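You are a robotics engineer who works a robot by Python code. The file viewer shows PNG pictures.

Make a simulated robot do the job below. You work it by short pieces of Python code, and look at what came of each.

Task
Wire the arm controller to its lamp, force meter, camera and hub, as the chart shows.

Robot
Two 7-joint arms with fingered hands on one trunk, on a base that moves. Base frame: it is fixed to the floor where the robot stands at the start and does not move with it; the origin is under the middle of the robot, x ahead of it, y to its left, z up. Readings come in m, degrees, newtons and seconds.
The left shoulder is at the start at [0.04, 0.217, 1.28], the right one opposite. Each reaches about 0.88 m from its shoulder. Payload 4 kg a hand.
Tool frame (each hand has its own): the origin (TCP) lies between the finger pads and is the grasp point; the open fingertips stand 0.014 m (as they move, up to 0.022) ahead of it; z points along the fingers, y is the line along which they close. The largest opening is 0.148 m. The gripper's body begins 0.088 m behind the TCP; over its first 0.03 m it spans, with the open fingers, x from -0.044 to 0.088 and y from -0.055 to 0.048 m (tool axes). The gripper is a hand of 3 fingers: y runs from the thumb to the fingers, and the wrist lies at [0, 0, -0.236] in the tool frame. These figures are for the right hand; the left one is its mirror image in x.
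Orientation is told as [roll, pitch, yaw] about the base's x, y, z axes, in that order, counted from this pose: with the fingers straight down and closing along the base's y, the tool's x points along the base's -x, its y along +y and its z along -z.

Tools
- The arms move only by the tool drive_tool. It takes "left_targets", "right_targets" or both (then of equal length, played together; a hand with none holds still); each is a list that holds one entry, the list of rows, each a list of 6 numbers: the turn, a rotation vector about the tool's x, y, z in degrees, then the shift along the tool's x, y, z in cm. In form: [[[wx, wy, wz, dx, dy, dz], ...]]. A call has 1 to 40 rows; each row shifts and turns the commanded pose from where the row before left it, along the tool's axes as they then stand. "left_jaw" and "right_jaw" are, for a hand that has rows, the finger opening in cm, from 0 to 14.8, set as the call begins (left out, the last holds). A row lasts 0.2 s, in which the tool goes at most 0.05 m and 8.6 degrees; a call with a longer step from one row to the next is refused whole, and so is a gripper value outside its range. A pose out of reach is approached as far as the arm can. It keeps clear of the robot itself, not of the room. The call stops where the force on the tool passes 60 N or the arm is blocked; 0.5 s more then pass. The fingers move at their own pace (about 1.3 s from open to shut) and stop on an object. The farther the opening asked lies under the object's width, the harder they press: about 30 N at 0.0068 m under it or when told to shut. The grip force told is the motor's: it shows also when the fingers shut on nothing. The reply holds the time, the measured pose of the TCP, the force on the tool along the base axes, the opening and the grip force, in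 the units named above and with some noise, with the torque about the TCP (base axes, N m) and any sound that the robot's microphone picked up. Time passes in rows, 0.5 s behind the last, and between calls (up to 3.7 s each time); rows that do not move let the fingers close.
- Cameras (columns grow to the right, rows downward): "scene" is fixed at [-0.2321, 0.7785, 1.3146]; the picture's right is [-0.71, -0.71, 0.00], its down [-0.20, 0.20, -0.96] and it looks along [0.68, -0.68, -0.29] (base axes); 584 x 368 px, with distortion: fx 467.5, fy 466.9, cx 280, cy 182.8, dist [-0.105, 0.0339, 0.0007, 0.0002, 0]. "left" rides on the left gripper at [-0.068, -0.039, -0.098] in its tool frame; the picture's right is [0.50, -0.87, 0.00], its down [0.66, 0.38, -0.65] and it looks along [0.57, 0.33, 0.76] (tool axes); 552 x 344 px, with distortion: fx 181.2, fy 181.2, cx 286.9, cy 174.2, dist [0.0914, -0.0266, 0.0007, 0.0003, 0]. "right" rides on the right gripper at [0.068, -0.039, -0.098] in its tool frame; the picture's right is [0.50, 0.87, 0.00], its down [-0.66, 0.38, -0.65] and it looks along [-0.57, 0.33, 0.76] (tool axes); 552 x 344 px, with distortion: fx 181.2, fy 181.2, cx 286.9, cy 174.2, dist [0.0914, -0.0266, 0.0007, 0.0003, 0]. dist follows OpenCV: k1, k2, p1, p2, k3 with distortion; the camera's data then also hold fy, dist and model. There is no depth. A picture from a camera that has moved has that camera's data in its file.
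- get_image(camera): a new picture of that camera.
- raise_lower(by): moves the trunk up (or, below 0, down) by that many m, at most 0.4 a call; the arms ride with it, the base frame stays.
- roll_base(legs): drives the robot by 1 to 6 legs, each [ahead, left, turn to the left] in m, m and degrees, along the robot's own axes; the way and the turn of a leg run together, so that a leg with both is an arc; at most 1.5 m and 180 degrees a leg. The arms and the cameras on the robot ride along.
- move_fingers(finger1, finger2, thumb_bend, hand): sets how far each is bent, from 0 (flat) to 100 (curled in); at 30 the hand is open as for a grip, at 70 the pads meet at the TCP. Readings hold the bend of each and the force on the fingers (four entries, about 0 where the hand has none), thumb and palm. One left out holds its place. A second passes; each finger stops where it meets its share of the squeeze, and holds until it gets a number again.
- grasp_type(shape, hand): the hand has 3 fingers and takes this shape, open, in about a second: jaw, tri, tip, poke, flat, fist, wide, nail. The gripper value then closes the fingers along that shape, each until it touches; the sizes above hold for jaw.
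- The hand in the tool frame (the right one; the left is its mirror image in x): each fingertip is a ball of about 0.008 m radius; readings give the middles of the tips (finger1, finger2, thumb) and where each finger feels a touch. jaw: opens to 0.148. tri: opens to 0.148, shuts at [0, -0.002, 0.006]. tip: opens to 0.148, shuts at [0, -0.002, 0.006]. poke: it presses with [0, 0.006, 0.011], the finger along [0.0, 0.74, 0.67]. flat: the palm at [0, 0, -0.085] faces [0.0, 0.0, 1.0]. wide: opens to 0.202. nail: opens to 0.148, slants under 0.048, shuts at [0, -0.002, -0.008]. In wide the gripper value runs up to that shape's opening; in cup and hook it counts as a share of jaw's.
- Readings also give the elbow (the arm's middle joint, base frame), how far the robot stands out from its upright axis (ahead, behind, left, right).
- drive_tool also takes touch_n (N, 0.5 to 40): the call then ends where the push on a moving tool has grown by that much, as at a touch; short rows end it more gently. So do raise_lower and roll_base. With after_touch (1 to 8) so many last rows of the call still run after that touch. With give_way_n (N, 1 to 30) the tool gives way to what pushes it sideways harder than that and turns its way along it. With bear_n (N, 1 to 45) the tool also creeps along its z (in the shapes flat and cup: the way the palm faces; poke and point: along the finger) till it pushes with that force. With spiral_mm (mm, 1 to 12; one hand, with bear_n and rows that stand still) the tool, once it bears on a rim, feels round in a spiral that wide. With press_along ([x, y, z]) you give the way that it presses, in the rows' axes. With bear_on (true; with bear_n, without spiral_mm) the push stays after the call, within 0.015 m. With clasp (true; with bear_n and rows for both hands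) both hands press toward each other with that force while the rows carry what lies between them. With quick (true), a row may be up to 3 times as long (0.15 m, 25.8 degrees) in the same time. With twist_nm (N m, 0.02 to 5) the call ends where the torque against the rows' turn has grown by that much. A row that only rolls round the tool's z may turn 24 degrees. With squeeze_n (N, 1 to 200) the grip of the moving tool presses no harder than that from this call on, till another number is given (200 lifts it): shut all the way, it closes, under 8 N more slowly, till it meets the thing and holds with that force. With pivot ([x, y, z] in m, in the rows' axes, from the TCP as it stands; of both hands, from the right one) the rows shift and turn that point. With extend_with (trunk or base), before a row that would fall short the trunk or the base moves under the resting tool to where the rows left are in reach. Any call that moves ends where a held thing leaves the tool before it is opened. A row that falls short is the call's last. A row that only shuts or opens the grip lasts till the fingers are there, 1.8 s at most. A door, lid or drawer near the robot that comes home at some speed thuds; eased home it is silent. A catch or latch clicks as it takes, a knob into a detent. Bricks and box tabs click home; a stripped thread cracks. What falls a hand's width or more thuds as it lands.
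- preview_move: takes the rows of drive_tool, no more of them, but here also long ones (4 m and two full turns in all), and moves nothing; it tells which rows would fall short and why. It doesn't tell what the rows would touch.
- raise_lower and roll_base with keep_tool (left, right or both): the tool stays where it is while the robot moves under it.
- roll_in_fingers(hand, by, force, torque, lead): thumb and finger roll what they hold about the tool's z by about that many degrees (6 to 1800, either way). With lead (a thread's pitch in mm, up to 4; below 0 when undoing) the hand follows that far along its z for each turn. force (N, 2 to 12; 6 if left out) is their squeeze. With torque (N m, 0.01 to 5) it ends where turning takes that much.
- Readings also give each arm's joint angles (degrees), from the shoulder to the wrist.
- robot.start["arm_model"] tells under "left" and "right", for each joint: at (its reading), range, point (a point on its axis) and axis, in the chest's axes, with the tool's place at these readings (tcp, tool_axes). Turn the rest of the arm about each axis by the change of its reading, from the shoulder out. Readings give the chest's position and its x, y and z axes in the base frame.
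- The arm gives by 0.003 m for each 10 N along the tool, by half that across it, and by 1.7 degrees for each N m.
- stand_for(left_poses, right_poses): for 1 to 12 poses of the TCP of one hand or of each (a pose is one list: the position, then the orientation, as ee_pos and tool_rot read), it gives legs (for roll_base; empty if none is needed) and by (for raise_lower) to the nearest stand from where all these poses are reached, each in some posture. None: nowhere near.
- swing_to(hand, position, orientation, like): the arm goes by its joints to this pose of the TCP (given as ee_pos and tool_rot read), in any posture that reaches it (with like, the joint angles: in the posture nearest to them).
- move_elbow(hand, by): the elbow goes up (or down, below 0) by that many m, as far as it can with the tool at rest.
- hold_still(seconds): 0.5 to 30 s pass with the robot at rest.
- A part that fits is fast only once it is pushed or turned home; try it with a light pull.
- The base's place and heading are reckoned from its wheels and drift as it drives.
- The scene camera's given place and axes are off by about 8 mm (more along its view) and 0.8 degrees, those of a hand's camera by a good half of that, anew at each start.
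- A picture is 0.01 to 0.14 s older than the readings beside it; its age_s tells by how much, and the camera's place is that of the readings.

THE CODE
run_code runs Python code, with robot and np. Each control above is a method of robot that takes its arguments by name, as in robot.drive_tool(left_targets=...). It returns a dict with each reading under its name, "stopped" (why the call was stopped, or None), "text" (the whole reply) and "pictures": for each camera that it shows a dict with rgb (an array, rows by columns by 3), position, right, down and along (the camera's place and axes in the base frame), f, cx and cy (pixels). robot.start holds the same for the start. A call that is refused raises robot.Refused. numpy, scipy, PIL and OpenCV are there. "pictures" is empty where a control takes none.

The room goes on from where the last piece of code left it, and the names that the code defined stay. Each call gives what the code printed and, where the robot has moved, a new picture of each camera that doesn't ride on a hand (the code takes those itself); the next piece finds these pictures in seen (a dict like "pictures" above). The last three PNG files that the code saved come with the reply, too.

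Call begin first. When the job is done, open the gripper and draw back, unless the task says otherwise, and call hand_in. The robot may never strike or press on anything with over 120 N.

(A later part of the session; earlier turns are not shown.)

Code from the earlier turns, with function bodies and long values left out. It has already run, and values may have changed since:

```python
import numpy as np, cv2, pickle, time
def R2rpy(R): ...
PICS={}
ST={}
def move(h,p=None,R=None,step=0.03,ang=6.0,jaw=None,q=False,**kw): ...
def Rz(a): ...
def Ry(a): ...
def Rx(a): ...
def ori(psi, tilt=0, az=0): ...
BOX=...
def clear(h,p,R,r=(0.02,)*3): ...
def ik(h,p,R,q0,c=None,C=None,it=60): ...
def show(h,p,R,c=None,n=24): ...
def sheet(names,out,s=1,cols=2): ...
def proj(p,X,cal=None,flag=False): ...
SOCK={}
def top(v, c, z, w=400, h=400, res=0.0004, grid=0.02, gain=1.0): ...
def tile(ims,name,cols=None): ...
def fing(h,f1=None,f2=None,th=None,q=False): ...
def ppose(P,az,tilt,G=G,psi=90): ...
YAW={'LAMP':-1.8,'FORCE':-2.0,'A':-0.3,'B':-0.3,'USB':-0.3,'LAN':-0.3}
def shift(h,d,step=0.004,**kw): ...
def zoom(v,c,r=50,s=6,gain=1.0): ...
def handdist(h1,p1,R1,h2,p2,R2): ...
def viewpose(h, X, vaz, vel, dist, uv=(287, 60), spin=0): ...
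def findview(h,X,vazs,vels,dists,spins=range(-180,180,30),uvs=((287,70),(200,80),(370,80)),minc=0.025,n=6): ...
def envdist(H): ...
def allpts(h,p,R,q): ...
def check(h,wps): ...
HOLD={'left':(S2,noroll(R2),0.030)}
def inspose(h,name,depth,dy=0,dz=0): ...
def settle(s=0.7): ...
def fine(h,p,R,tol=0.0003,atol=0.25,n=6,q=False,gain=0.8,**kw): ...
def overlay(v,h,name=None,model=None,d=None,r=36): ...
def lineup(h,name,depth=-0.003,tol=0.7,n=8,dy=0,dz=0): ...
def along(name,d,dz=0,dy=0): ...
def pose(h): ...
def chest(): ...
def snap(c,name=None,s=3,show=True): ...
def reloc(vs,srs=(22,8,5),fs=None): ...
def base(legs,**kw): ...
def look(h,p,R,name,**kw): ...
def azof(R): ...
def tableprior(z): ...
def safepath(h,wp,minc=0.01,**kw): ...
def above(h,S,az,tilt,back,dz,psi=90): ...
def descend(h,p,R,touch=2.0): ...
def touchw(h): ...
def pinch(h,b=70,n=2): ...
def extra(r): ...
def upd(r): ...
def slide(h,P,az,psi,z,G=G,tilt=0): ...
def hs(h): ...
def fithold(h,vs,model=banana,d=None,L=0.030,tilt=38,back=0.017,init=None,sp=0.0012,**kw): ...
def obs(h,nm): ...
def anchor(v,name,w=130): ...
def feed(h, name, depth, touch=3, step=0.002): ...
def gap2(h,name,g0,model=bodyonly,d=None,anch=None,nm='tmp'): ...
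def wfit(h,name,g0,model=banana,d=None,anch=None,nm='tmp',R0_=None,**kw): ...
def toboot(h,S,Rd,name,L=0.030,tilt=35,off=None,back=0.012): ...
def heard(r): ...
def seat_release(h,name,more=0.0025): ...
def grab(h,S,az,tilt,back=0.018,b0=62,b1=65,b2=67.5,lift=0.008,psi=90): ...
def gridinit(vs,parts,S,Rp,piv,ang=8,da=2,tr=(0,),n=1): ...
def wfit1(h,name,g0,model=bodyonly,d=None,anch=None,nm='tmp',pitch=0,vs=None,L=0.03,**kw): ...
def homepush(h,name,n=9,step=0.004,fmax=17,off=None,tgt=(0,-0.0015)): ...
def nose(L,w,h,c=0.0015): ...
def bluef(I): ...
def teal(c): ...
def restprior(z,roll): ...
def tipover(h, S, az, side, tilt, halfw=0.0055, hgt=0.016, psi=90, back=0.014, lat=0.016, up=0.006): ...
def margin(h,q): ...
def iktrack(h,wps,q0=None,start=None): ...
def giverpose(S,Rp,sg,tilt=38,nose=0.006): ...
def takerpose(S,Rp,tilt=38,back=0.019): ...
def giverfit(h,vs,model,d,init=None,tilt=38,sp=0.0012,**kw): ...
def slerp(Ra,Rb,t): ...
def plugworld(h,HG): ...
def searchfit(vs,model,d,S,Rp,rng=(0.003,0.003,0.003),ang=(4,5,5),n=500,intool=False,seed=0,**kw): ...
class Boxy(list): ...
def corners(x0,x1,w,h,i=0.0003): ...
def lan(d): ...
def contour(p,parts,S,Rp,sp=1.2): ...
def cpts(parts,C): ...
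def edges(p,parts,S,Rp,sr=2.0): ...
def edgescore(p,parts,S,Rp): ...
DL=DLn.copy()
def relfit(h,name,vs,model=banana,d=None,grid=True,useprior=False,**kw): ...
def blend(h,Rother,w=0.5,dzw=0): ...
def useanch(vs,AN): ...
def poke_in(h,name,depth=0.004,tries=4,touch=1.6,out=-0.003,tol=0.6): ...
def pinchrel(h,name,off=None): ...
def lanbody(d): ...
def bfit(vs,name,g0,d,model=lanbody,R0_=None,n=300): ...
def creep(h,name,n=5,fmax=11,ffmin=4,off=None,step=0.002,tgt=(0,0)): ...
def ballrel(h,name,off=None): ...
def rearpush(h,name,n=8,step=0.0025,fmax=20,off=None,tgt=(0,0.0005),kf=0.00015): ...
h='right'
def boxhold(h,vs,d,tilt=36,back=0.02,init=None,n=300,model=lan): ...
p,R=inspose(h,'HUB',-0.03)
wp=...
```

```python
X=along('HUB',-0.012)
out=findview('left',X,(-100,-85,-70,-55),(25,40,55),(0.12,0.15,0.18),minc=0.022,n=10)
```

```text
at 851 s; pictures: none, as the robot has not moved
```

```python
print(chest()[0],ST['left_joint angles'])
cands=[]
for va in (-100,-85,-70,-55,-40,-25):
  for ve in (15,30,45,60):
    for di in (0.14,0.18,0.22):
      for sp in range(-180,180,30):
        for uv in ((287,70),(170,90),(400,90),(110,160),(460,160)):
            p,R=viewpose('left',X,va,ve,di,uv,sp);c=clear('left',p,R,None)[1]
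            if c<0.02: continue
            hd=handdist('left',p,R,'right',*pose('right'))
            if hd<0.025: continue
            w=p-R[:,2]*0.236;sh=chest()[0]+[0.04,0.217,0]
            cands.append((np.linalg.norm(w-sh),va,ve,di,sp,uv,round(c,3),round(hd,3),p,R))
print(len(cands))
cands.sort(key=lambda x:(x[3],x[0]))
k=0
good=[]
for c in cands:
    if c[0]>0.64: continue
    q,e,el=ik('left',c[8],c[9],np.array(ST['left_joint angles']),it=40)
    if e<1e-3 and margin('left',q)>6:
        A=allpts('left',c[8],c[9],q);ca=envdist(A[-11:])
        if ca[1]>0.02: good.append(c+(q,));print(round(c[0],2),c[1:8],q.round(),ca);k+=1
    if k>24: break
```

```text
[ 0.0039 -0.5767  1.284 ] [78.2, 51.3, -79.4, 134.7, 97.5, -113.2, -31.5]
120
0.54 (-40, 45, 0.22, 0, (400, 90), np.float64(0.055), np.float64(0.03)) [  77.    2. -119.   75.   30.  -74. -124.] ('chart', 0.108)
0.55 (-55, 45, 0.22, -30, (400, 90), np.float64(0.048), np.float64(0.036)) [  72.    7. -101.   74.   41.  -67. -134.] ('chart', 0.094)
0.55 (-40, 45, 0.22, 30, (400, 90), np.float64(0.025), np.float64(0.03)) [  85.    1. -137.   73.    6.  -59. -124.] ('chart', 0.051)
0.56 (-25, 15, 0.22, 90, (287, 70), np.float64(0.02), np.float64(0.026)) [ 31.   2. -35.  71.  36. -25.  27.] ('ctrl', 0.025)
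0.56 (-55, 15, 0.22, -180, (170, 90), np.float64(0.022), np.float64(0.046)) [ 50.   6. -58.  71.  14. -51. -16.] ('chart', 0.056)
0.56 (-40, 15, 0.22, 150, (170, 90), np.float64(0.027), np.float64(0.033)) [ 55.   5. -63.  70.  32. -71.  22.] ('chart', 0.074)
0.57 (-70, 30, 0.22, -150, (170, 90), np.float64(0.042), np.float64(0.04)) [ 57.   6. -63.  66.  26. -33. -67.] ('chart', 0.041)
0.57 (-70, 45, 0.22, -60, (400, 90), np.float64(0.054), np.float64(0.042)) [  69.    6.  -83.   65.   63.  -70. -151.] ('chart', 0.07)
0.58 (-70, 30, 0.22, -90, (400, 90), np.float64(0.039), np.float64(0.038)) [  64.    7.  -74.   63.   75.  -68. -138.] ('chart', 0.041)
0.58 (-55, 30, 0.22, -180, (170, 90), np.float64(0.041), np.float64(0.031)) [ 63.   0. -66.  61.  34. -65. -20.] ('chart', 0.087)
0.58 (-70, 30, 0.22, -150, (110, 160), np.float64(0.025), np.float64(0.026)) [ 56.   1. -70.  60. -16. -45. -28.] ('chart', 0.068)
0.6 (-70, 30, 0.22, -180, (170, 90), np.float64(0.025), np.float64(0.064)) [ 64.   0. -59.  51.  48. -49. -56.] ('chart', 0.032)
0.61 (-85, 45, 0.22, -150, (110, 160), np.float64(0.039), np.float64(0.031)) [ 65.  -3. -71.  47.  13. -26. -73.] ('chart', 0.058)
0.61 (-70, 30, 0.22, -90, (460, 160), np.float64(0.026), np.float64(0.029)) [  68.   -4.  -76.   46.   75.  -86. -122.] ('chart', 0.074)
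0.62 (-85, 45, 0.22, -150, (170, 90), np.float64(0.044), np.float64(0.047)) [  68.   -2.  -63.   43.   72.  -38. -119.] ('chart', 0.034)
0.62 (-40, 15, 0.22, 120, (110, 160), np.float64(0.022), np.float64(0.042)) [ 65.  -2. -70.  42.  69. -77.  20.] ('chart', 0.031)
0.63 (-85, 45, 0.22, -90, (400, 90), np.float64(0.047), np.float64(0.046)) [  73.   -5.  -68.   35.   86.  -83. -166.] ('chart', 0.041)
at 851 s; pictures: none, as the robot has not moved
```

```python
c=[g for g in good if g[1:5]==(-70,30,0.22,-150) and g[5]==(170,90)][0]
pv,Rv=c[8],c[9];print(pv,R2rpy(Rv))
wp=[((0.47,-0.50,1.05),slerp(pose('left')[1],Rv,0.4)),(pv+[-0.06,0.0,0.04],slerp(pose('left')[1],Rv,0.85)),(pv,Rv)]
print(iktrack('left',wp))
safepath('left',wp,minc=0.012);settle(0.5)
vs=obs(h,'w1');sheet(vs,'s.png',1.5)
relfit(h,'HUB',vs,lan,DL)
tile([overlay(v,h,'HUB',lan,DL,r=50) for v in vs],'ov.png')
```

```text
[ 0.7338 -0.6697  1.0188] [-44.9267  61.8961  97.5906]
(array([ 60.51  ,   7.9705, -70.945 ,  65.8645,  22.8081, -31.5029, -56.468 ]), 6.958561015531643, np.float64(1.930244802210021e-05))
hand ('chart', 0.039) arm ('chart', 0.041) other arm 0.019 ik err 0.0 q [ 61.   8. -71.  66.  23. -31. -56.]
left t 855.2 pos [ 0.7352 -0.6723  1.0157] rpy [-44.2, 61.8, 98.1] F [-1.3, 0.4, -0.1] T [-0.01, 0.0, 0.0] open 0.0374 g 0.1 | stopped: None
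w1a anchor mm [-0.6 -0.3 -0.7] hole [13.4  9.6]
w1b anchor mm [-1.5 -0.1 -0.8] hole [13.6 10.2]
S [ 706.6 -739.9  894.5] dir [ 0.9998 -0.0163 -0.0068] d [29.5 15.3 11.8 12.9 12.   8. ] n [95, 111] med px 0.16 sd [0.13 0.15 0.12 0.67 0.32 0.39] shift [[0.1, 0.1], [0.1, -0.0]]
tip rel socket [-32.7  -1.8  -0.4] roll -3.1 pitch-up -0.4 yaw 0.7 in hand: tip(tool) mm [ -6.1 -13.8  29.5] roll -4.9 pitch-up 1.8 yaw 3.5
at 856 s; pictures: scene, s.png, fit.png, ov.png
```

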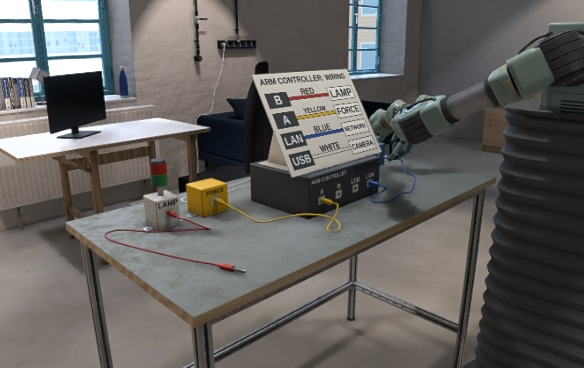

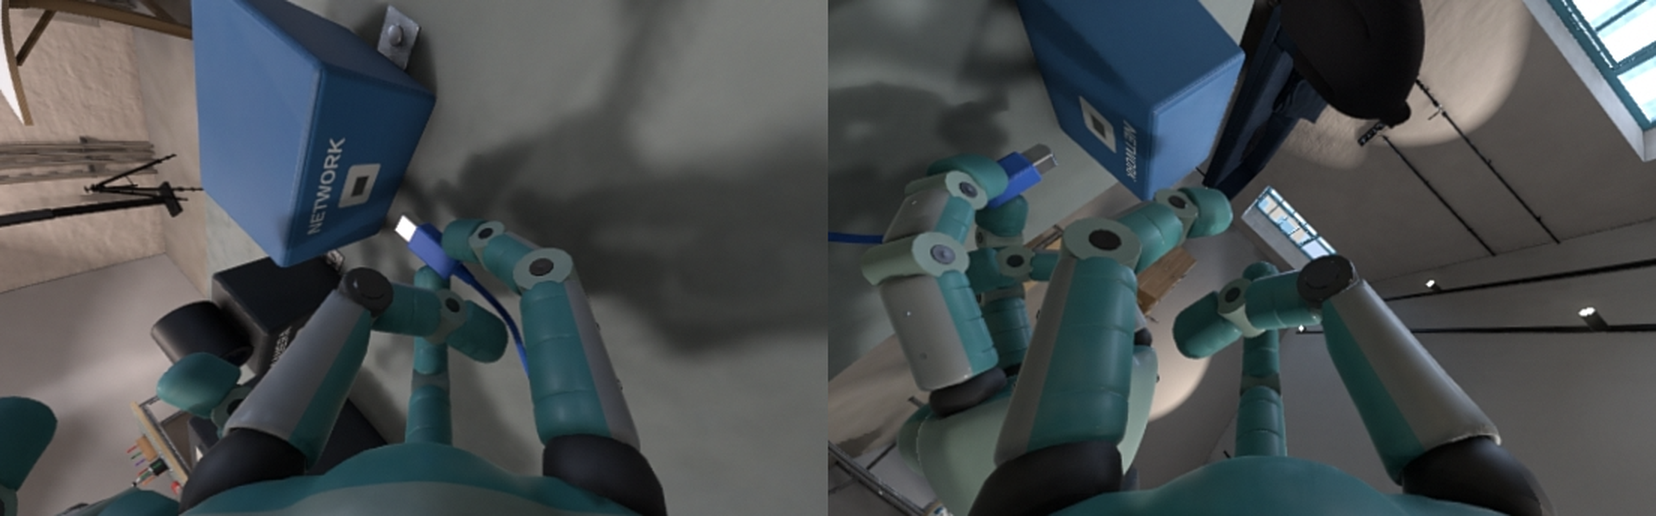

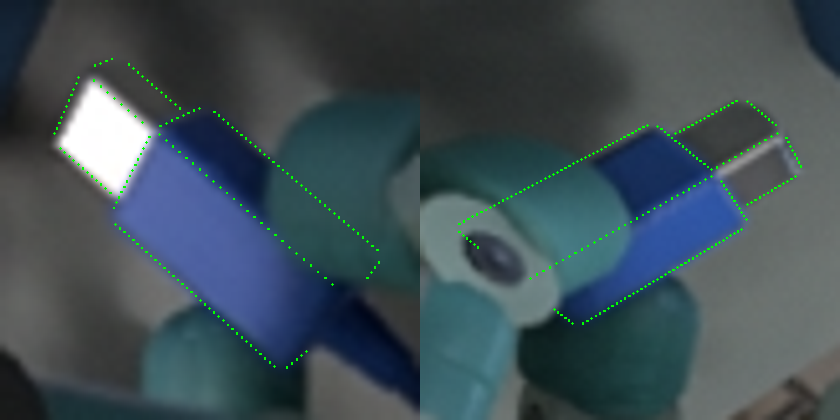

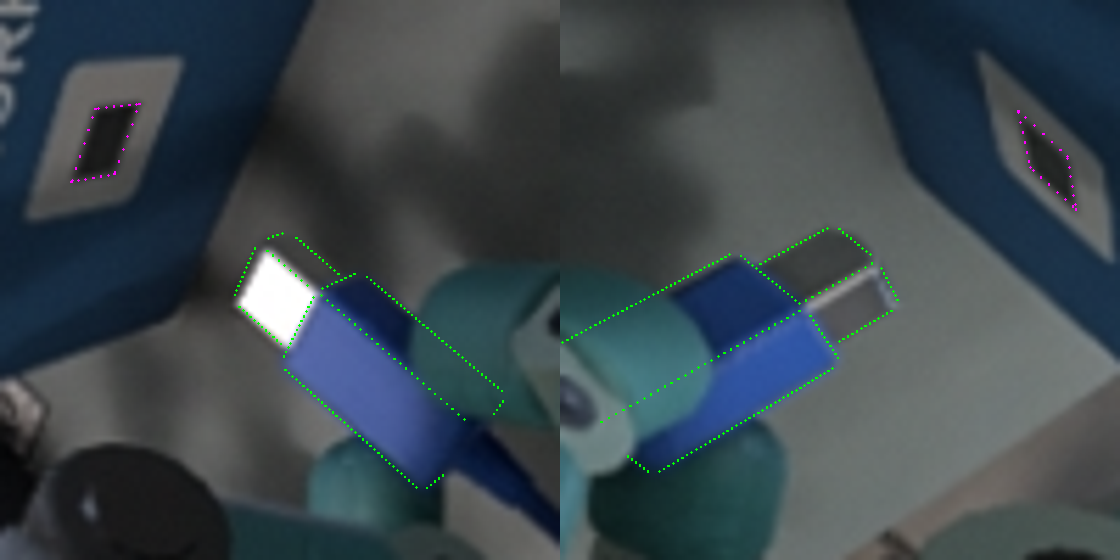

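```python
p,R=inspose(h,'HUB',0.013);print(check(h,[(p,R)]))
lineup(h,'HUB',-0.007,tol=0.8,n=5);settle(0.5);hs(h)
vs=obs(h,'w2');relfit(h,'HUB',vs,lan,DL)
tile([overlay(v,h,'HUB',lan,DL,r=40) for v in vs],'ov.png')
AN=[PICS[v].get('anch') for v in vs]
```

```text
hand ('hub', 0.013) arm ('hub', 0.164) other arm 0.019 ik err 0.0002 q [  67.   20.  -80.   59.   61.  -62. -108.]
(0.013, np.float64(0.00018453384068659414))
[[-25.7, -1.8, -0.4], [1.3, 1.2, -0.6], [-1.2, 0.9, -0.6], [-0.9, -0.4, -0.6]]
  ff [6.9, 6.8] bend [66.0, 63.0] tips [[11.8, 11.4, 6.5], [-15.5, 11.6, 5.3]] touch [[5.3, 10.7, 5.3], [-11.5, 11.7, 6.3]] sep 16.9 z [0.8993, 0.8993] F [0.2, -0.4, -0.6]
w2a anchor mm [-1.6  0.2 -0.8] hole [12.8  8.8]
w2b anchor mm [-1.7 -0.5 -0.3] hole [14.6 12.6]
S [ 730.4 -739.8  895.5] dir [ 0.9997 -0.0114 -0.0204] d [29.5 15.3 11.8 12.9 12.   8. ] n [103, 93] med px 0.17 sd [0.14 0.16 0.13 0.71 0.37 0.42] shift [[0.0, 0.0], [0.0, 0.0]]
tip rel socket [-8.9 -0.9  0.4] roll 3.2 pitch-up -1.2 yaw 0.9 in hand: tip(tool) mm [ -5.6 -14.4  28.5] roll -1.6 pitch-up 0.7 yaw 4.2
at 861 s; pictures: scene, fit.png, ov.png
```

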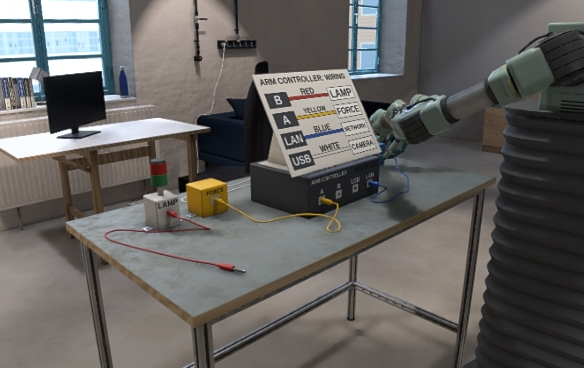

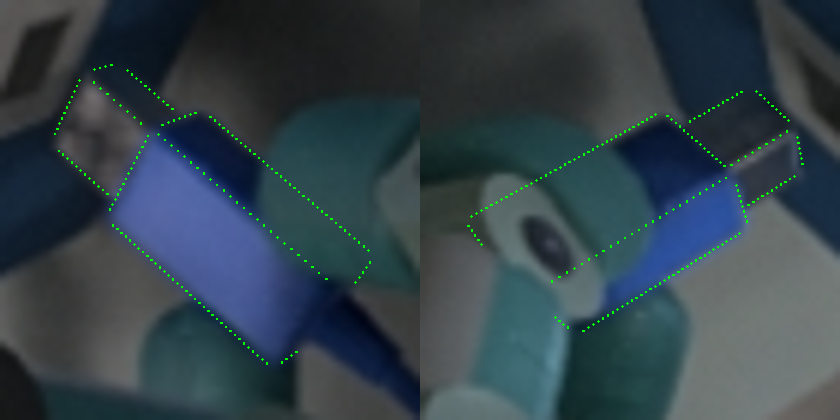

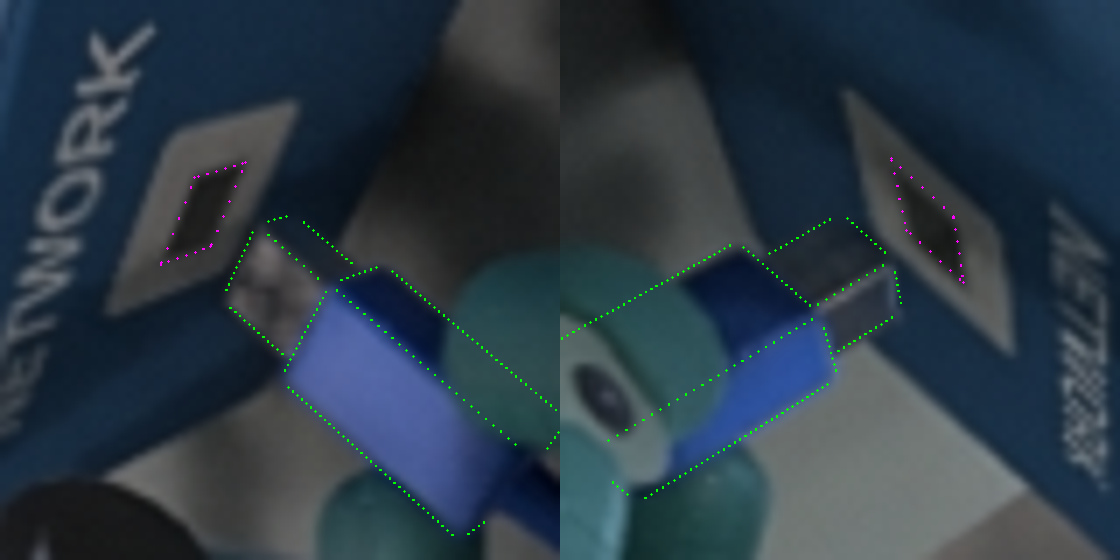

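```python
S_,Rp_,L_=HOLD[h];tip=S_+Rp_[:,0]*L_;Rp2=Rp_@Rx(-1.5)@Ry(-0.5);HOLD[h]=(tip-Rp2[:,0]*L_,Rp2,L_)
AN=[np.array([-0.0012,0.0,-0.0008]),np.array([-0.0016,-0.0002,-0.0007])]
lineup(h,'HUB',-0.003,tol=0.6,n=6)
r=feed(h,'HUB',0.004,touch=2.0,step=0.001);hs(h)
vs=obs(h,'w3');useanch(vs,AN);S_,R_=bfit(vs,'HUB',0.010,DL)
tile([zoom(v,proj(PICS[v],SOCK['HUB']+[-0.012,0,0]),r=35,s=8,gain=1.8) for v in vs],'z.png')
```

```text
[[-5.9, -0.9, 0.4], [-0.7, 0.8, 0.6], [-0.2, 1.2, 0.5], [-0.1, 1.0, 0.5], [-0.8, 0.1, -0.8], [1.9, -1.4, -0.3]]
  >> ['stopped in row 7 (right hand): the force on the tool changed by as much as was asked; the commanded pose now l']
tip [ 3.2  0.7 -0.5] F [-0.39, -0.2, 0.08] ff [7.0, 6.7]
  ff [7.0, 6.7] bend [66.0, 63.0] tips [[11.0, 11.1, 5.8], [-15.9, 13.2, 6.2]] touch [[5.1, 12.3, 6.9], [-11.0, 13.2, 6.1]] sep 16.1 z [0.8959, 0.8969] F [-1.0, -0.2, 0.6]
shoulder [-10.3  -0.3   0. ] tip [ 2.6 -0.5  0.3] roll 2.6 pitch-up 1.5 yaw -0.9
at 869 s; pictures: scene, fit.png, z.png
```

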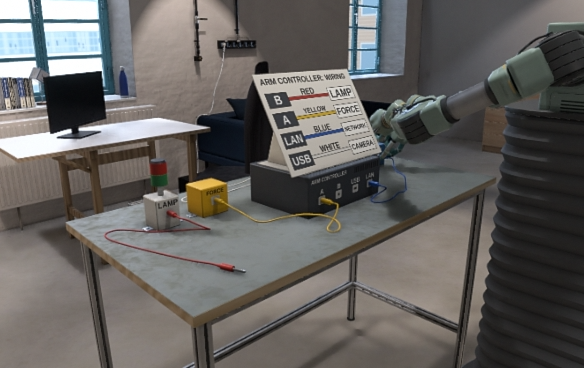

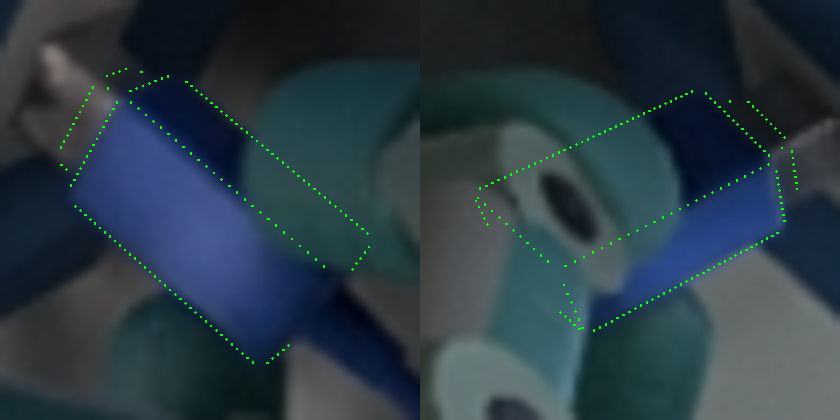

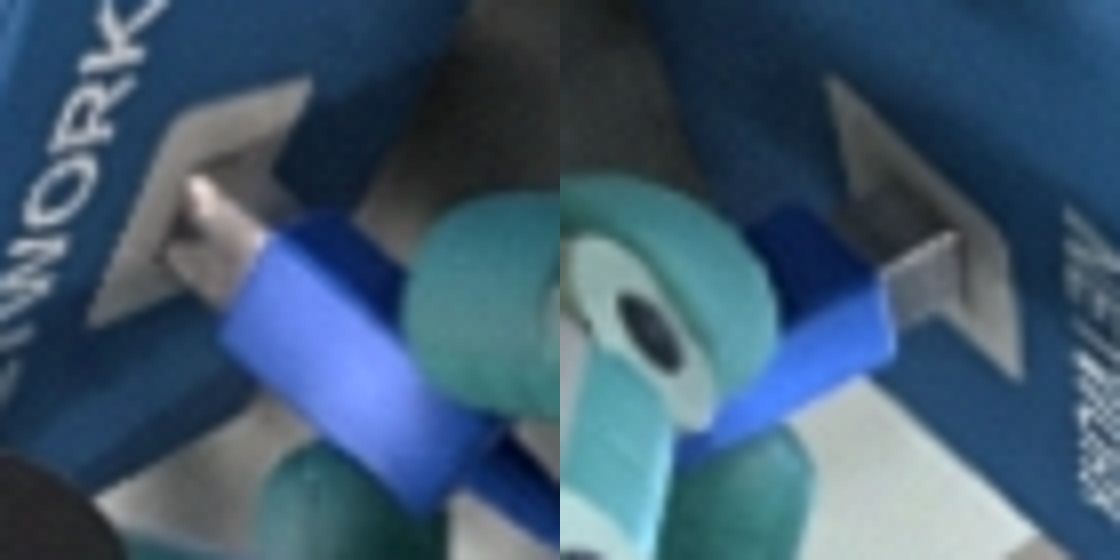

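```python
e=pinchrel(h,'HUB',AN[0]);print(e)
tg=(0.0,e[2]/1000+0.0005)
hd=creep(h,'HUB',5,fmax=7.6,ffmin=5,off=AN[0],tgt=tg)
vs=obs(h,'w4');useanch(vs,AN);S_,R_=bfit(vs,'HUB',0.006,DL)
tile([zoom(v,proj(PICS[v],SOCK['HUB']+[-0.012,0,0]),r=35,s=8,gain=1.8) for v in vs],'z.png')
```

```text
[-31.3932   0.4912   0.8163]
[-32.1   0.7   1.2] [-2.91, -0.02, 0.14] [] ff [7.2, 7.0] [[11.8, 12.4, 6.1], [-15.9, 13.2, 6.2]]
[-29.4   0.3   1.7] [-4.95, -0.17, 0.93] [] ff [7.6, 7.1] [[10.3, 13.1, 5.7], [-16.2, 14.0, 5.8]]
[-26.5  -0.1   1.2] [-4.57, -0.02, 0.15] [] ff [7.5, 7.0] [[10.3, 13.1, 5.7], [-16.2, 14.0, 5.8]]
[-26.7   0.4   1.8] [-5.83, 0.07, 0.79] [] ff [7.5, 7.5] [[10.3, 13.1, 5.7], [-15.6, 15.2, 6.2]]
[-26.2   0.7   1.6] [-7.82, 1.16, 1.38] [] ff [7.6, 7.8] [[10.8, 14.4, 5.9], [-16.1, 16.6, 5.6]]
shoulder [-5.4 -0.2 -1. ] tip [ 7.5 -0.4 -0.1] roll -0.2 pitch-up 3.9 yaw -1.1
at 876 s; pictures: scene, fit.png, z.png
```

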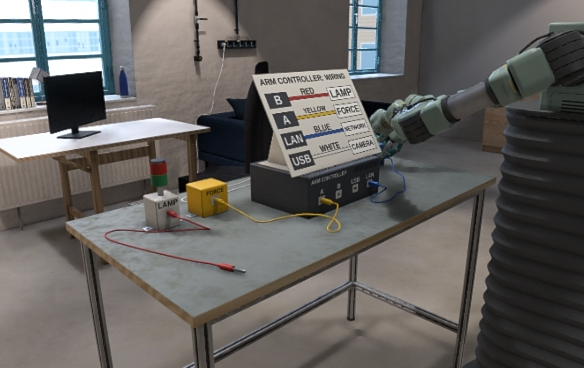

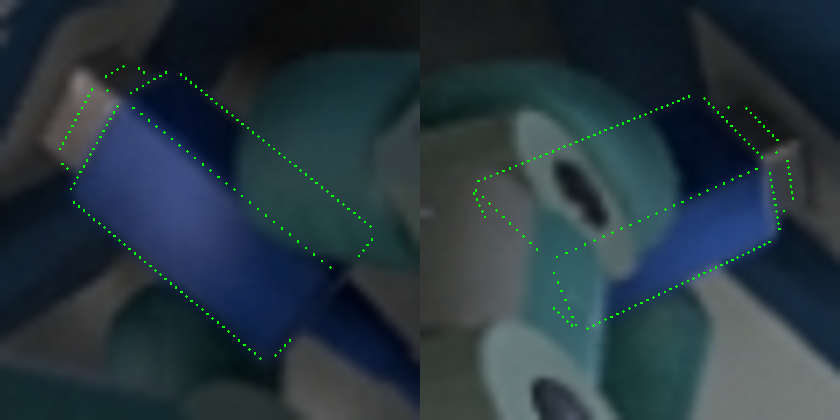

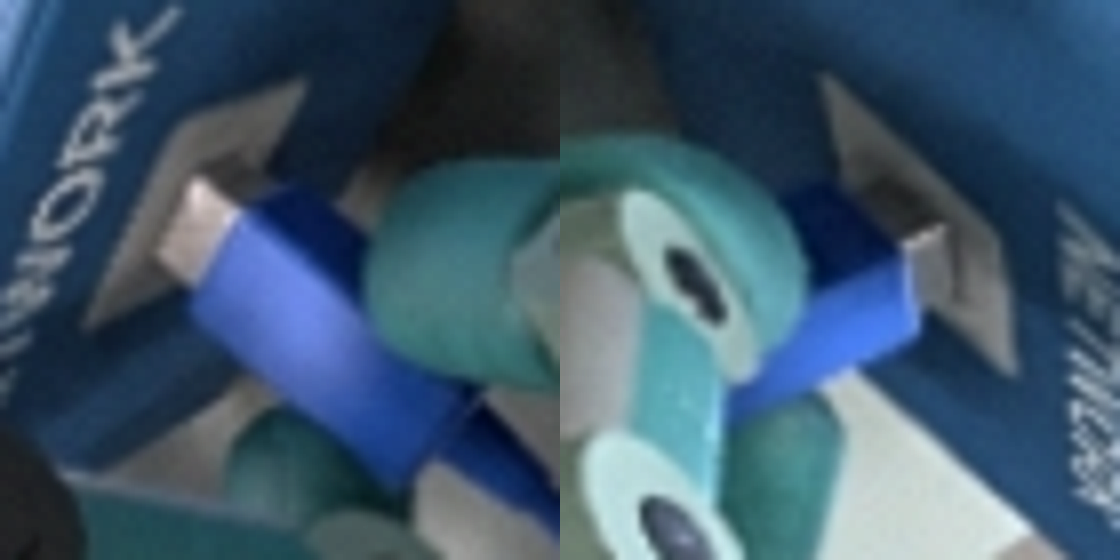

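```python
def repinch(h,name,off,gap,back=0.0235,b=69.5,b0=61,tilt=35,dz=0.001):
    for i in range(3):
        if ST[h+'_mean force'][0]>-2: break
        shift(h,Rz(YAW[name])@np.array([-0.002,0,0]),step=0.001,q=True);settle(0.5)
    fing(h,b0,b0,q=True)
    p,R=ppose(along(name,-gap-back,dz=dz)-off,YAW[name],tilt,np.array([0,0.006,0.0075]))
    move(h,p,R,step=0.004,ang=2,q=True);fine(h,p,R,tol=0.001,atol=1,n=4)
    fing(h,b,b,q=True);settle(0.5);hs(h);print(pinchrel(h,name,off).round(1),ST[h+'_mean force'])
repinch(h,'HUB',AN[0],0.0054)
if min(ST[h+'_finger forces'][:2])>5:
    hd=creep(h,'HUB',6,fmax=12,ffmin=5.5,off=AN[0],tgt=(0,0.0003))
vs=obs(h,'w5');useanch(vs,AN);S_,R_=bfit(vs,'HUB',0.002,DL)
tile([zoom(v,proj(PICS[v],SOCK['HUB']+[-0.012,0,0]),r=35,s=8,gain=1.8) for v in vs],'z.png')
```

```text
fine [np.float64(1.5), np.float64(1.2), np.float64(0.5)] err mm [ 0.29 -0.41  0.2 ] deg 0.43
  ff [7.7, 7.9] bend [65.0, 66.0] tips [[13.2, 4.7, 7.6], [-13.5, 5.9, 9.2]] touch [[9.5, 4.6, 9.3], [-7.9, 5.9, 8.8]] sep 17.5 z [0.8946, 0.8944] F [-5.2, 0.7, 1.2]
[-27.3  -0.3  -1.1] [-4.97, 1.04, 0.24]
[-28.6   0.1   1.2] [-6.52, 0.26, 0.28] [] ff [8.3, 8.3] [[14.6, 5.9, 8.0], [-13.5, 5.9, 9.2]]
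[-29.8  -0.2  -0.2] [-7.75, 0.72, 0.88] [] ff [8.5, 8.6] [[14.0, 6.5, 8.9], [-12.5, 7.4, 8.8]]
[-27.5  -0.5  -1.3] [-10.17, 0.64, 0.74] [] ff [8.7, 8.9] [[13.8, 8.5, 9.1], [-13.1, 7.6, 8.3]]
[-26.5  -0.3  -1. ] [-10.11, 0.28, 0.32] [] ff [8.8, 8.6] [[13.8, 8.5, 9.1], [-13.1, 7.6, 8.3]]
[-23.9   0.8   0.3] [-9.84, 0.69, 0.43] [] ff [8.7, 8.9] [[13.8, 8.5, 9.1], [-13.1, 7.6, 8.3]]
[-16.1   0.1   1.6] [-2.85, 0.49, -1.42] [] ff [6.0, 6.0] [[12.8, 6.3, 7.8], [-10.4, 4.4, 7.9]]
shoulder [-0.8 -0.3 -0.7] tip [12.1 -0.5 -1. ] roll 1.0 pitch-up -1.6 yaw -0.9
at 896 s; pictures: scene, fit.png, z.png
```

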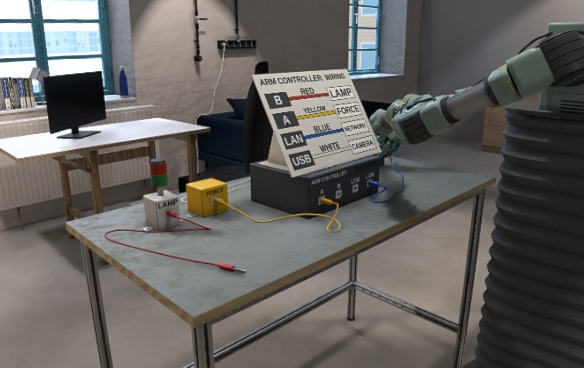

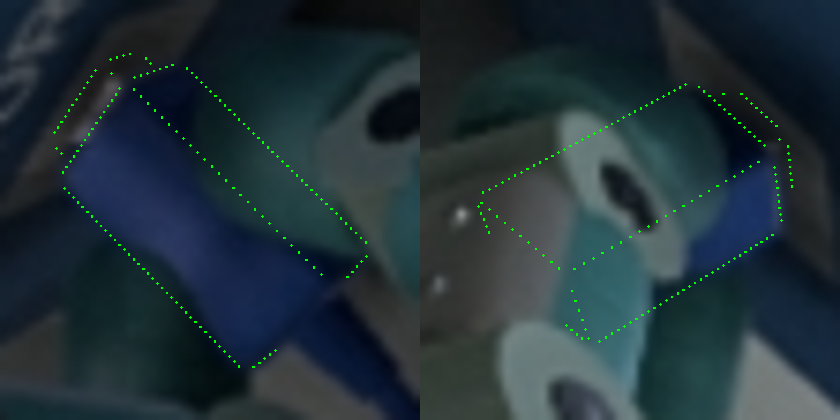

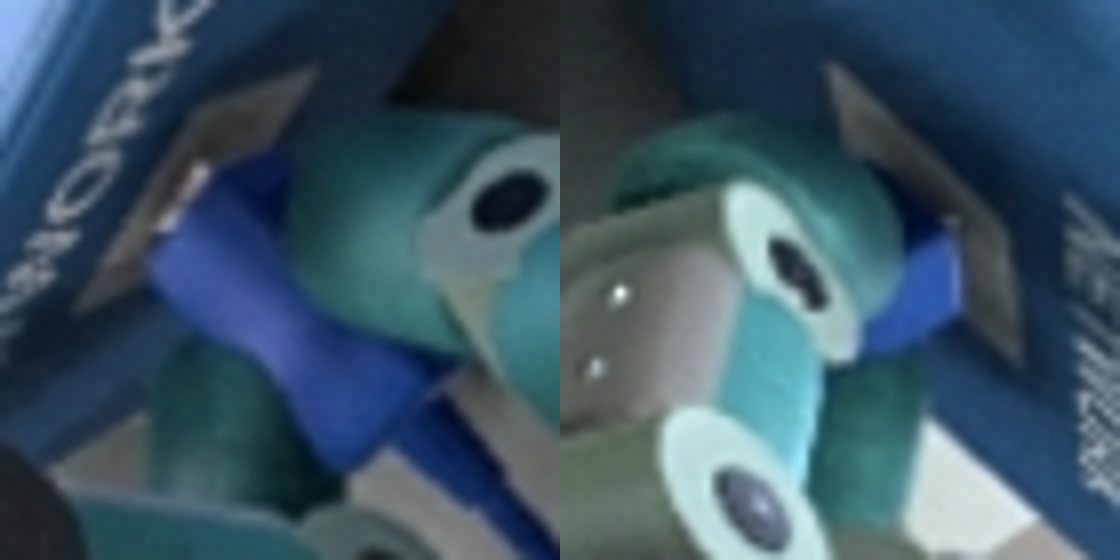

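```python
repinch(h,'HUB',AN[0],0.0015,dz=0.0015)
fing(h,75,75,q=True);settle(0.5);hs(h)
if min(ST[h+'_finger forces'][:2])>5:
    hd=creep(h,'HUB',5,fmax=12,ffmin=7,off=AN[0],tgt=(-0.0005,0.0003))
vs=obs(h,'w6');useanch(vs,AN);S_,R_=bfit(vs,'HUB',0.001,DL)
tile([zoom(v,proj(PICS[v],SOCK['HUB']+[-0.012,0,0]),r=35,s=8,gain=1.8) for v in vs],'z.png')
```

```text
fine [np.float64(2.0), np.float64(1.2), np.float64(0.9)] err mm [ 0.6  -0.48  0.4 ] deg 0.03
  ff [8.6, 8.3] bend [65.0, 65.0] tips [[12.4, 5.9, 9.2], [-14.2, 5.2, 9.2]] touch [[7.4, 6.5, 9.7], [-8.5, 6.2, 9.7]] sep 15.9 z [0.8937, 0.8939] F [-5.6, -0.3, -1.4]
[-25.4  -0.1  -1.8] [-4.74, -0.05, 0.03]
  ff [8.6, 8.5] bend [66.0, 66.0] tips [[13.2, 5.4, 8.0], [-14.3, 5.6, 8.6]] touch [[8.3, 5.7, 8.6], [-8.5, 4.6, 8.1]] sep 16.8 z [0.8943, 0.8953] F [-4.3, 0.2, -0.2]
[-25.2  -1.2   0.6] [-6.71, 0.44, -0.49] [] ff [8.7, 8.9] [[13.2, 5.4, 8.0], [-14.3, 5.6, 8.6]]
  >> ['heard: snap']
[-25.2   0.9  -0.3] [-8.44, 0.27, 0.42] ['heard: snap'] ff [9.0, 8.8] [[13.2, 5.2, 8.5], [-12.7, 6.1, 8.4]]
shoulder [-0.9 -0.1 -1.1] tip [12.  -0.2 -1.5] roll 0.9 pitch-up -2.0 yaw -0.5
at 908 s; pictures: scene, fit.png, z.png
```

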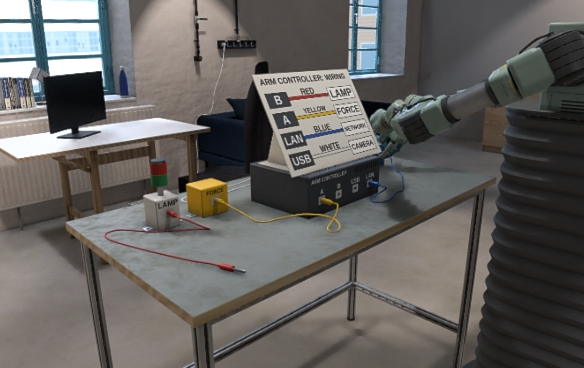

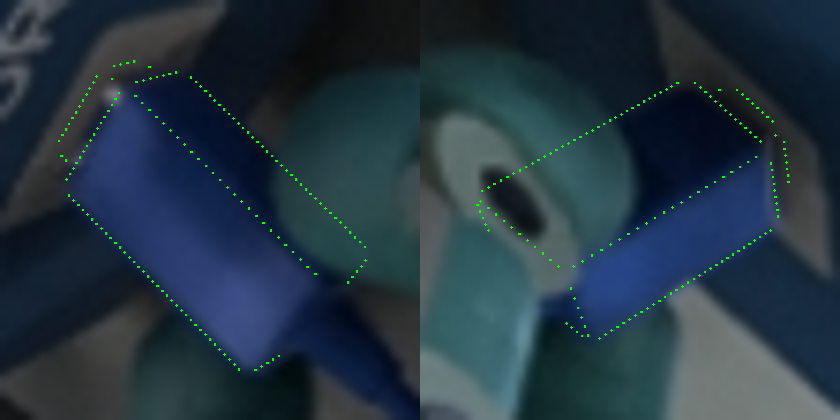

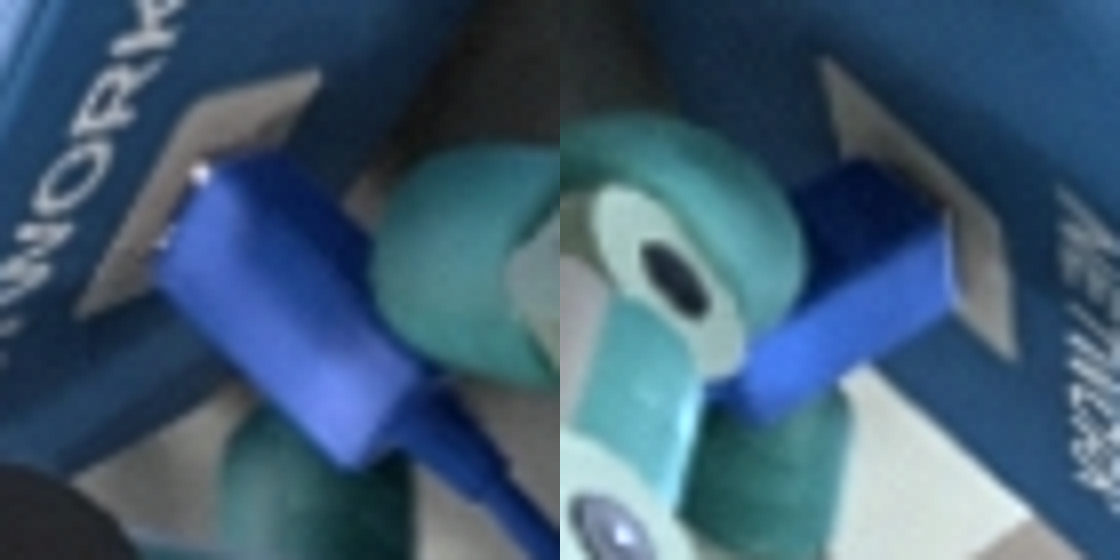

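```python
def seat2(h,name,n=2):
    for i in range(n):
        shift(h,Rz(YAW[name])@np.array([0.002,0,0]),step=0.001,touch_n=4,q=True);settle(0.5);print(ST[h+'_mean force'],ST[h+'_finger forces'][:2])
        if ST[h+'_mean force'][0]<-10.5 or min(ST[h+'_finger forces'][:2])<6: break
    shift(h,[-0.004,0,0],step=0.002,q=True);settle(0.5);print(ST[h+'_mean force'])
    fing(h,60,60,q=True)
    shift(h,[-0.006,0,0.016],step=0.005,q=True);settle(0.5)
seat2(h,'HUB')
vs=obs(h,'w7');useanch(vs,AN);S_,R_=bfit(vs,'HUB',0.0,DL)
tile([zoom(v,proj(PICS[v],SOCK['HUB']+[-0.012,0,0]),r=35,s=8,gain=1.8) for v in vs],'z.png')
```

```text
[-9.74, 0.18, -0.25] [9.2, 8.8]
[-10.27, -0.67, -0.14] [9.4, 8.7]
[-4.8, 0.11, 0.08]
shoulder [ 0.4 -0.2  0.1] tip [13.3 -0.2 -0.5] roll 0.8 pitch-up -2.6 yaw 0.2
at 915 s; pictures: scene, fit.png, z.png
```

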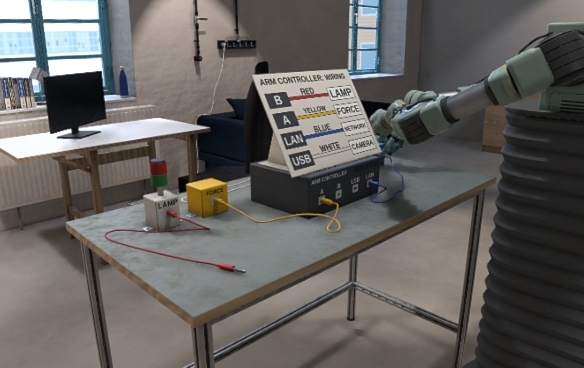

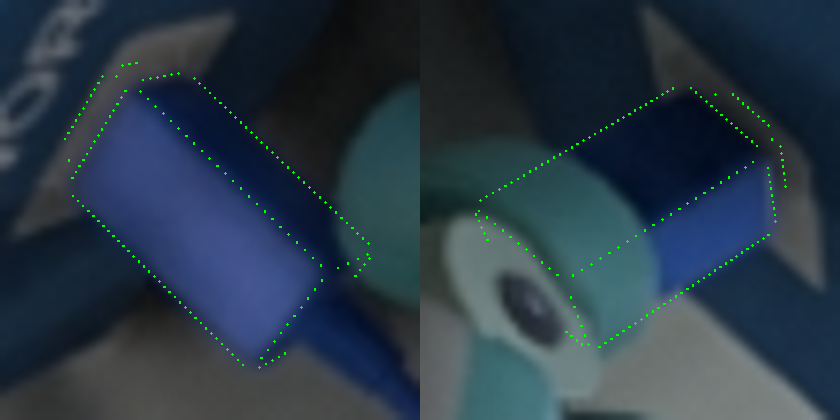

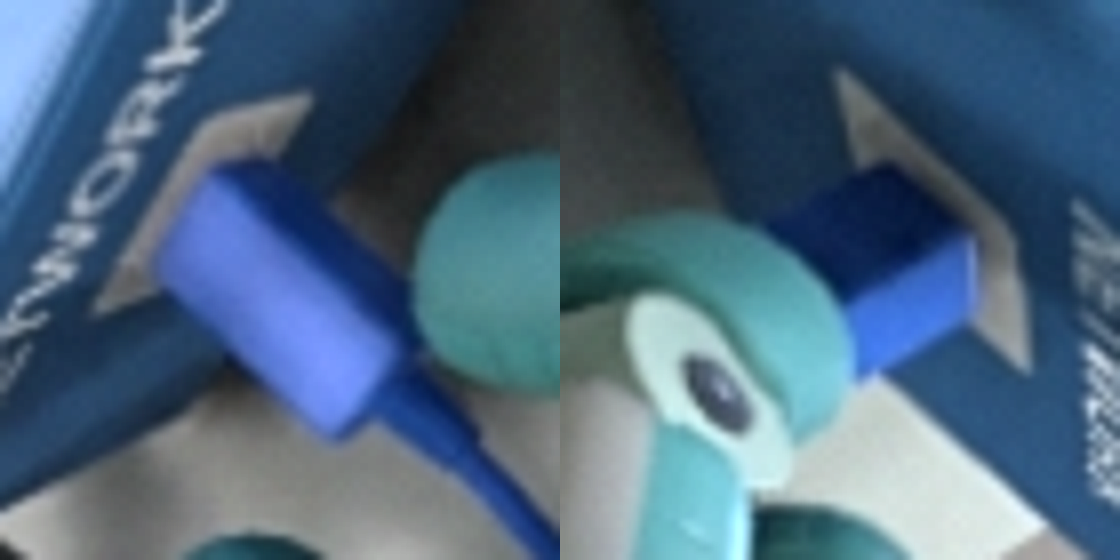

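```python
BOX['hplug']=([0.70,-0.748,0.85],[0.753,-0.73,0.903])
pl,Rl=pose('left');Rl1=ori(120,25,0)
safepath('left',[(pl+[-0.06,0.02,0.04],slerp(Rl,Rl1,0.15)),((0.47,-0.50,1.05),slerp(Rl,Rl1,0.6)),((0.44,-0.36,1.05),Rl1)],minc=0.005)
t,R=pose(h)
safepath(h,[(t+[-0.02,0,0.05],R),((0.66,-0.74,1.05),ori(90,36,0))],minc=-0.01)
settle(0.5);snap(h,'x0',show=False)
X=np.array([0.95,-0.33,0.855])
p,R=viewpose(h,X,55,35,0.42,(287,80),180)
print(p,R2rpy(R),clear(h,p,R));show(h,p,R)
p2,R2=viewpose(h,X,55,35,0.42,(287,80),0);print(p2,R2rpy(R2));show(h,p2,R2)
sheet(['x0'],'s.png',2,1)
```

```text
hand ('chart', 0.023) arm ('chart', 0.046) other arm 0.009 ik err 0.0002 q [  77.   53.  -79.  137.   97. -114.  -31.]
left t 918.6 pos [ 0.4427 -0.3578  1.0502] rpy [-21.8, 12.5, 116.8] F [-0.6, 0.6, 0.2] T [0.01, -0.04, -0.06] open 0.0372 g 0.0 | stopped: None
hand ('hplug', 0.009) arm ('cam', 0.182) other arm 0.297 ik err 0.0001 q [ 78.  32. -79.  93.  76. -92. -91.]
right t 920.8 pos [ 0.6588 -0.7431  1.0501] rpy [-36.1, 0.0, 90.1] F [0.1, -0.3, -0.6] T [0.0, -0.03, -0.01] open 0.0373 g 0.0 | stopped: None
[ 0.8301 -0.5032  1.0757] [ 22.0091 -36.3386  19.807 ] ('chart', np.float64(0.059))
right [ 0.8301 -0.5032  1.0757] 0
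[ 0.7888 -0.5583  0.9774] [ -49.6503   55.2108 -179.4572]
right [ 0.7888 -0.5583  0.9774] 0
at 921 s; pictures: scene, s.png
```

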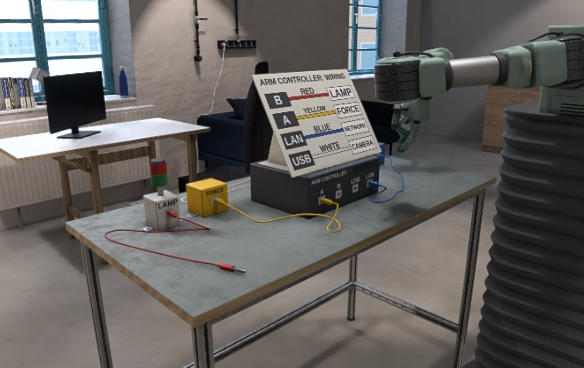

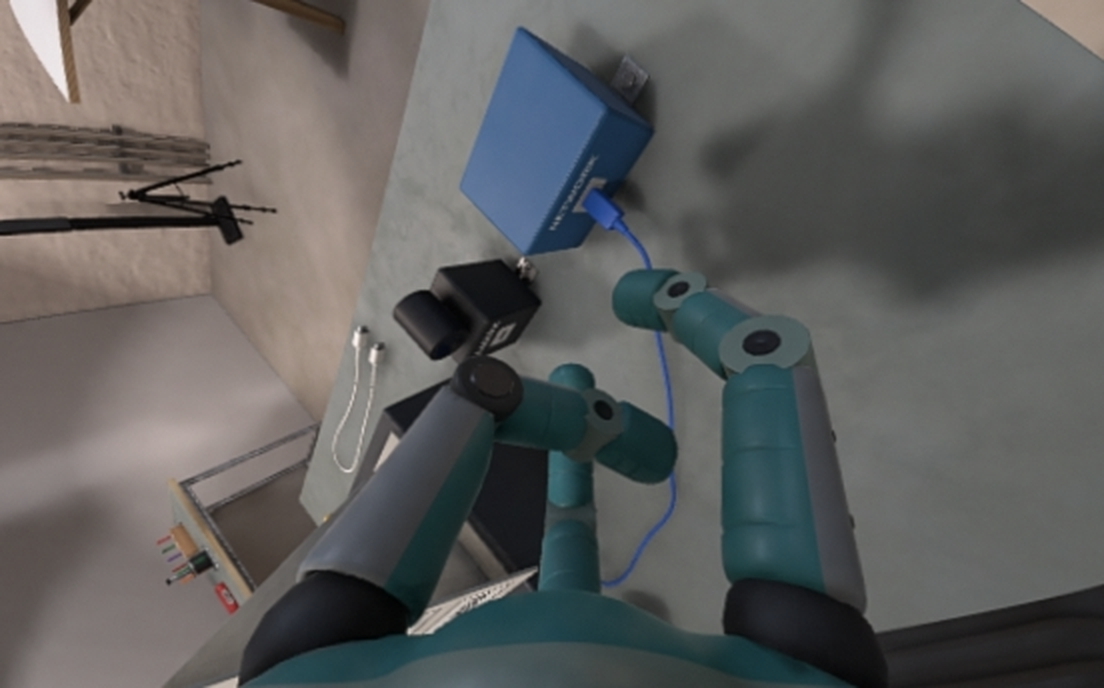

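```python
safepath(h,[((0.80,-0.68,1.08),ori(90,55,10))],minc=0.02);settle(0.5);snap(h,'x1',show=False)
sheet(['x1'],'s.png',2,1)
tile([top(v,(0.94,-0.33),0.856,500,500,0.0004,gain=1.2) for v in('x0','x1')],'t.png')
tile([zoom('x1',proj(PICS['x1'],[0.955,-0.34,0.856]),r=30,s=10,gain=1.2)],'z.png')
```

```text
hand ('cam', 0.079) arm ('chart', 0.181) other arm 0.304 ik err 0.0 q [  77.   18.  -76.   62.   54.  -57. -120.]
right t 923.9 pos [ 0.8019 -0.6867  1.0801] rpy [-54.9, -0.1, 99.1] F [-0.1, 0.2, 0.3] T [0.0, -0.05, -0.02] open 0.0373 g 0.0 | stopped: None
at 924 s; pictures: scene, s.png, t.png, z.png
```

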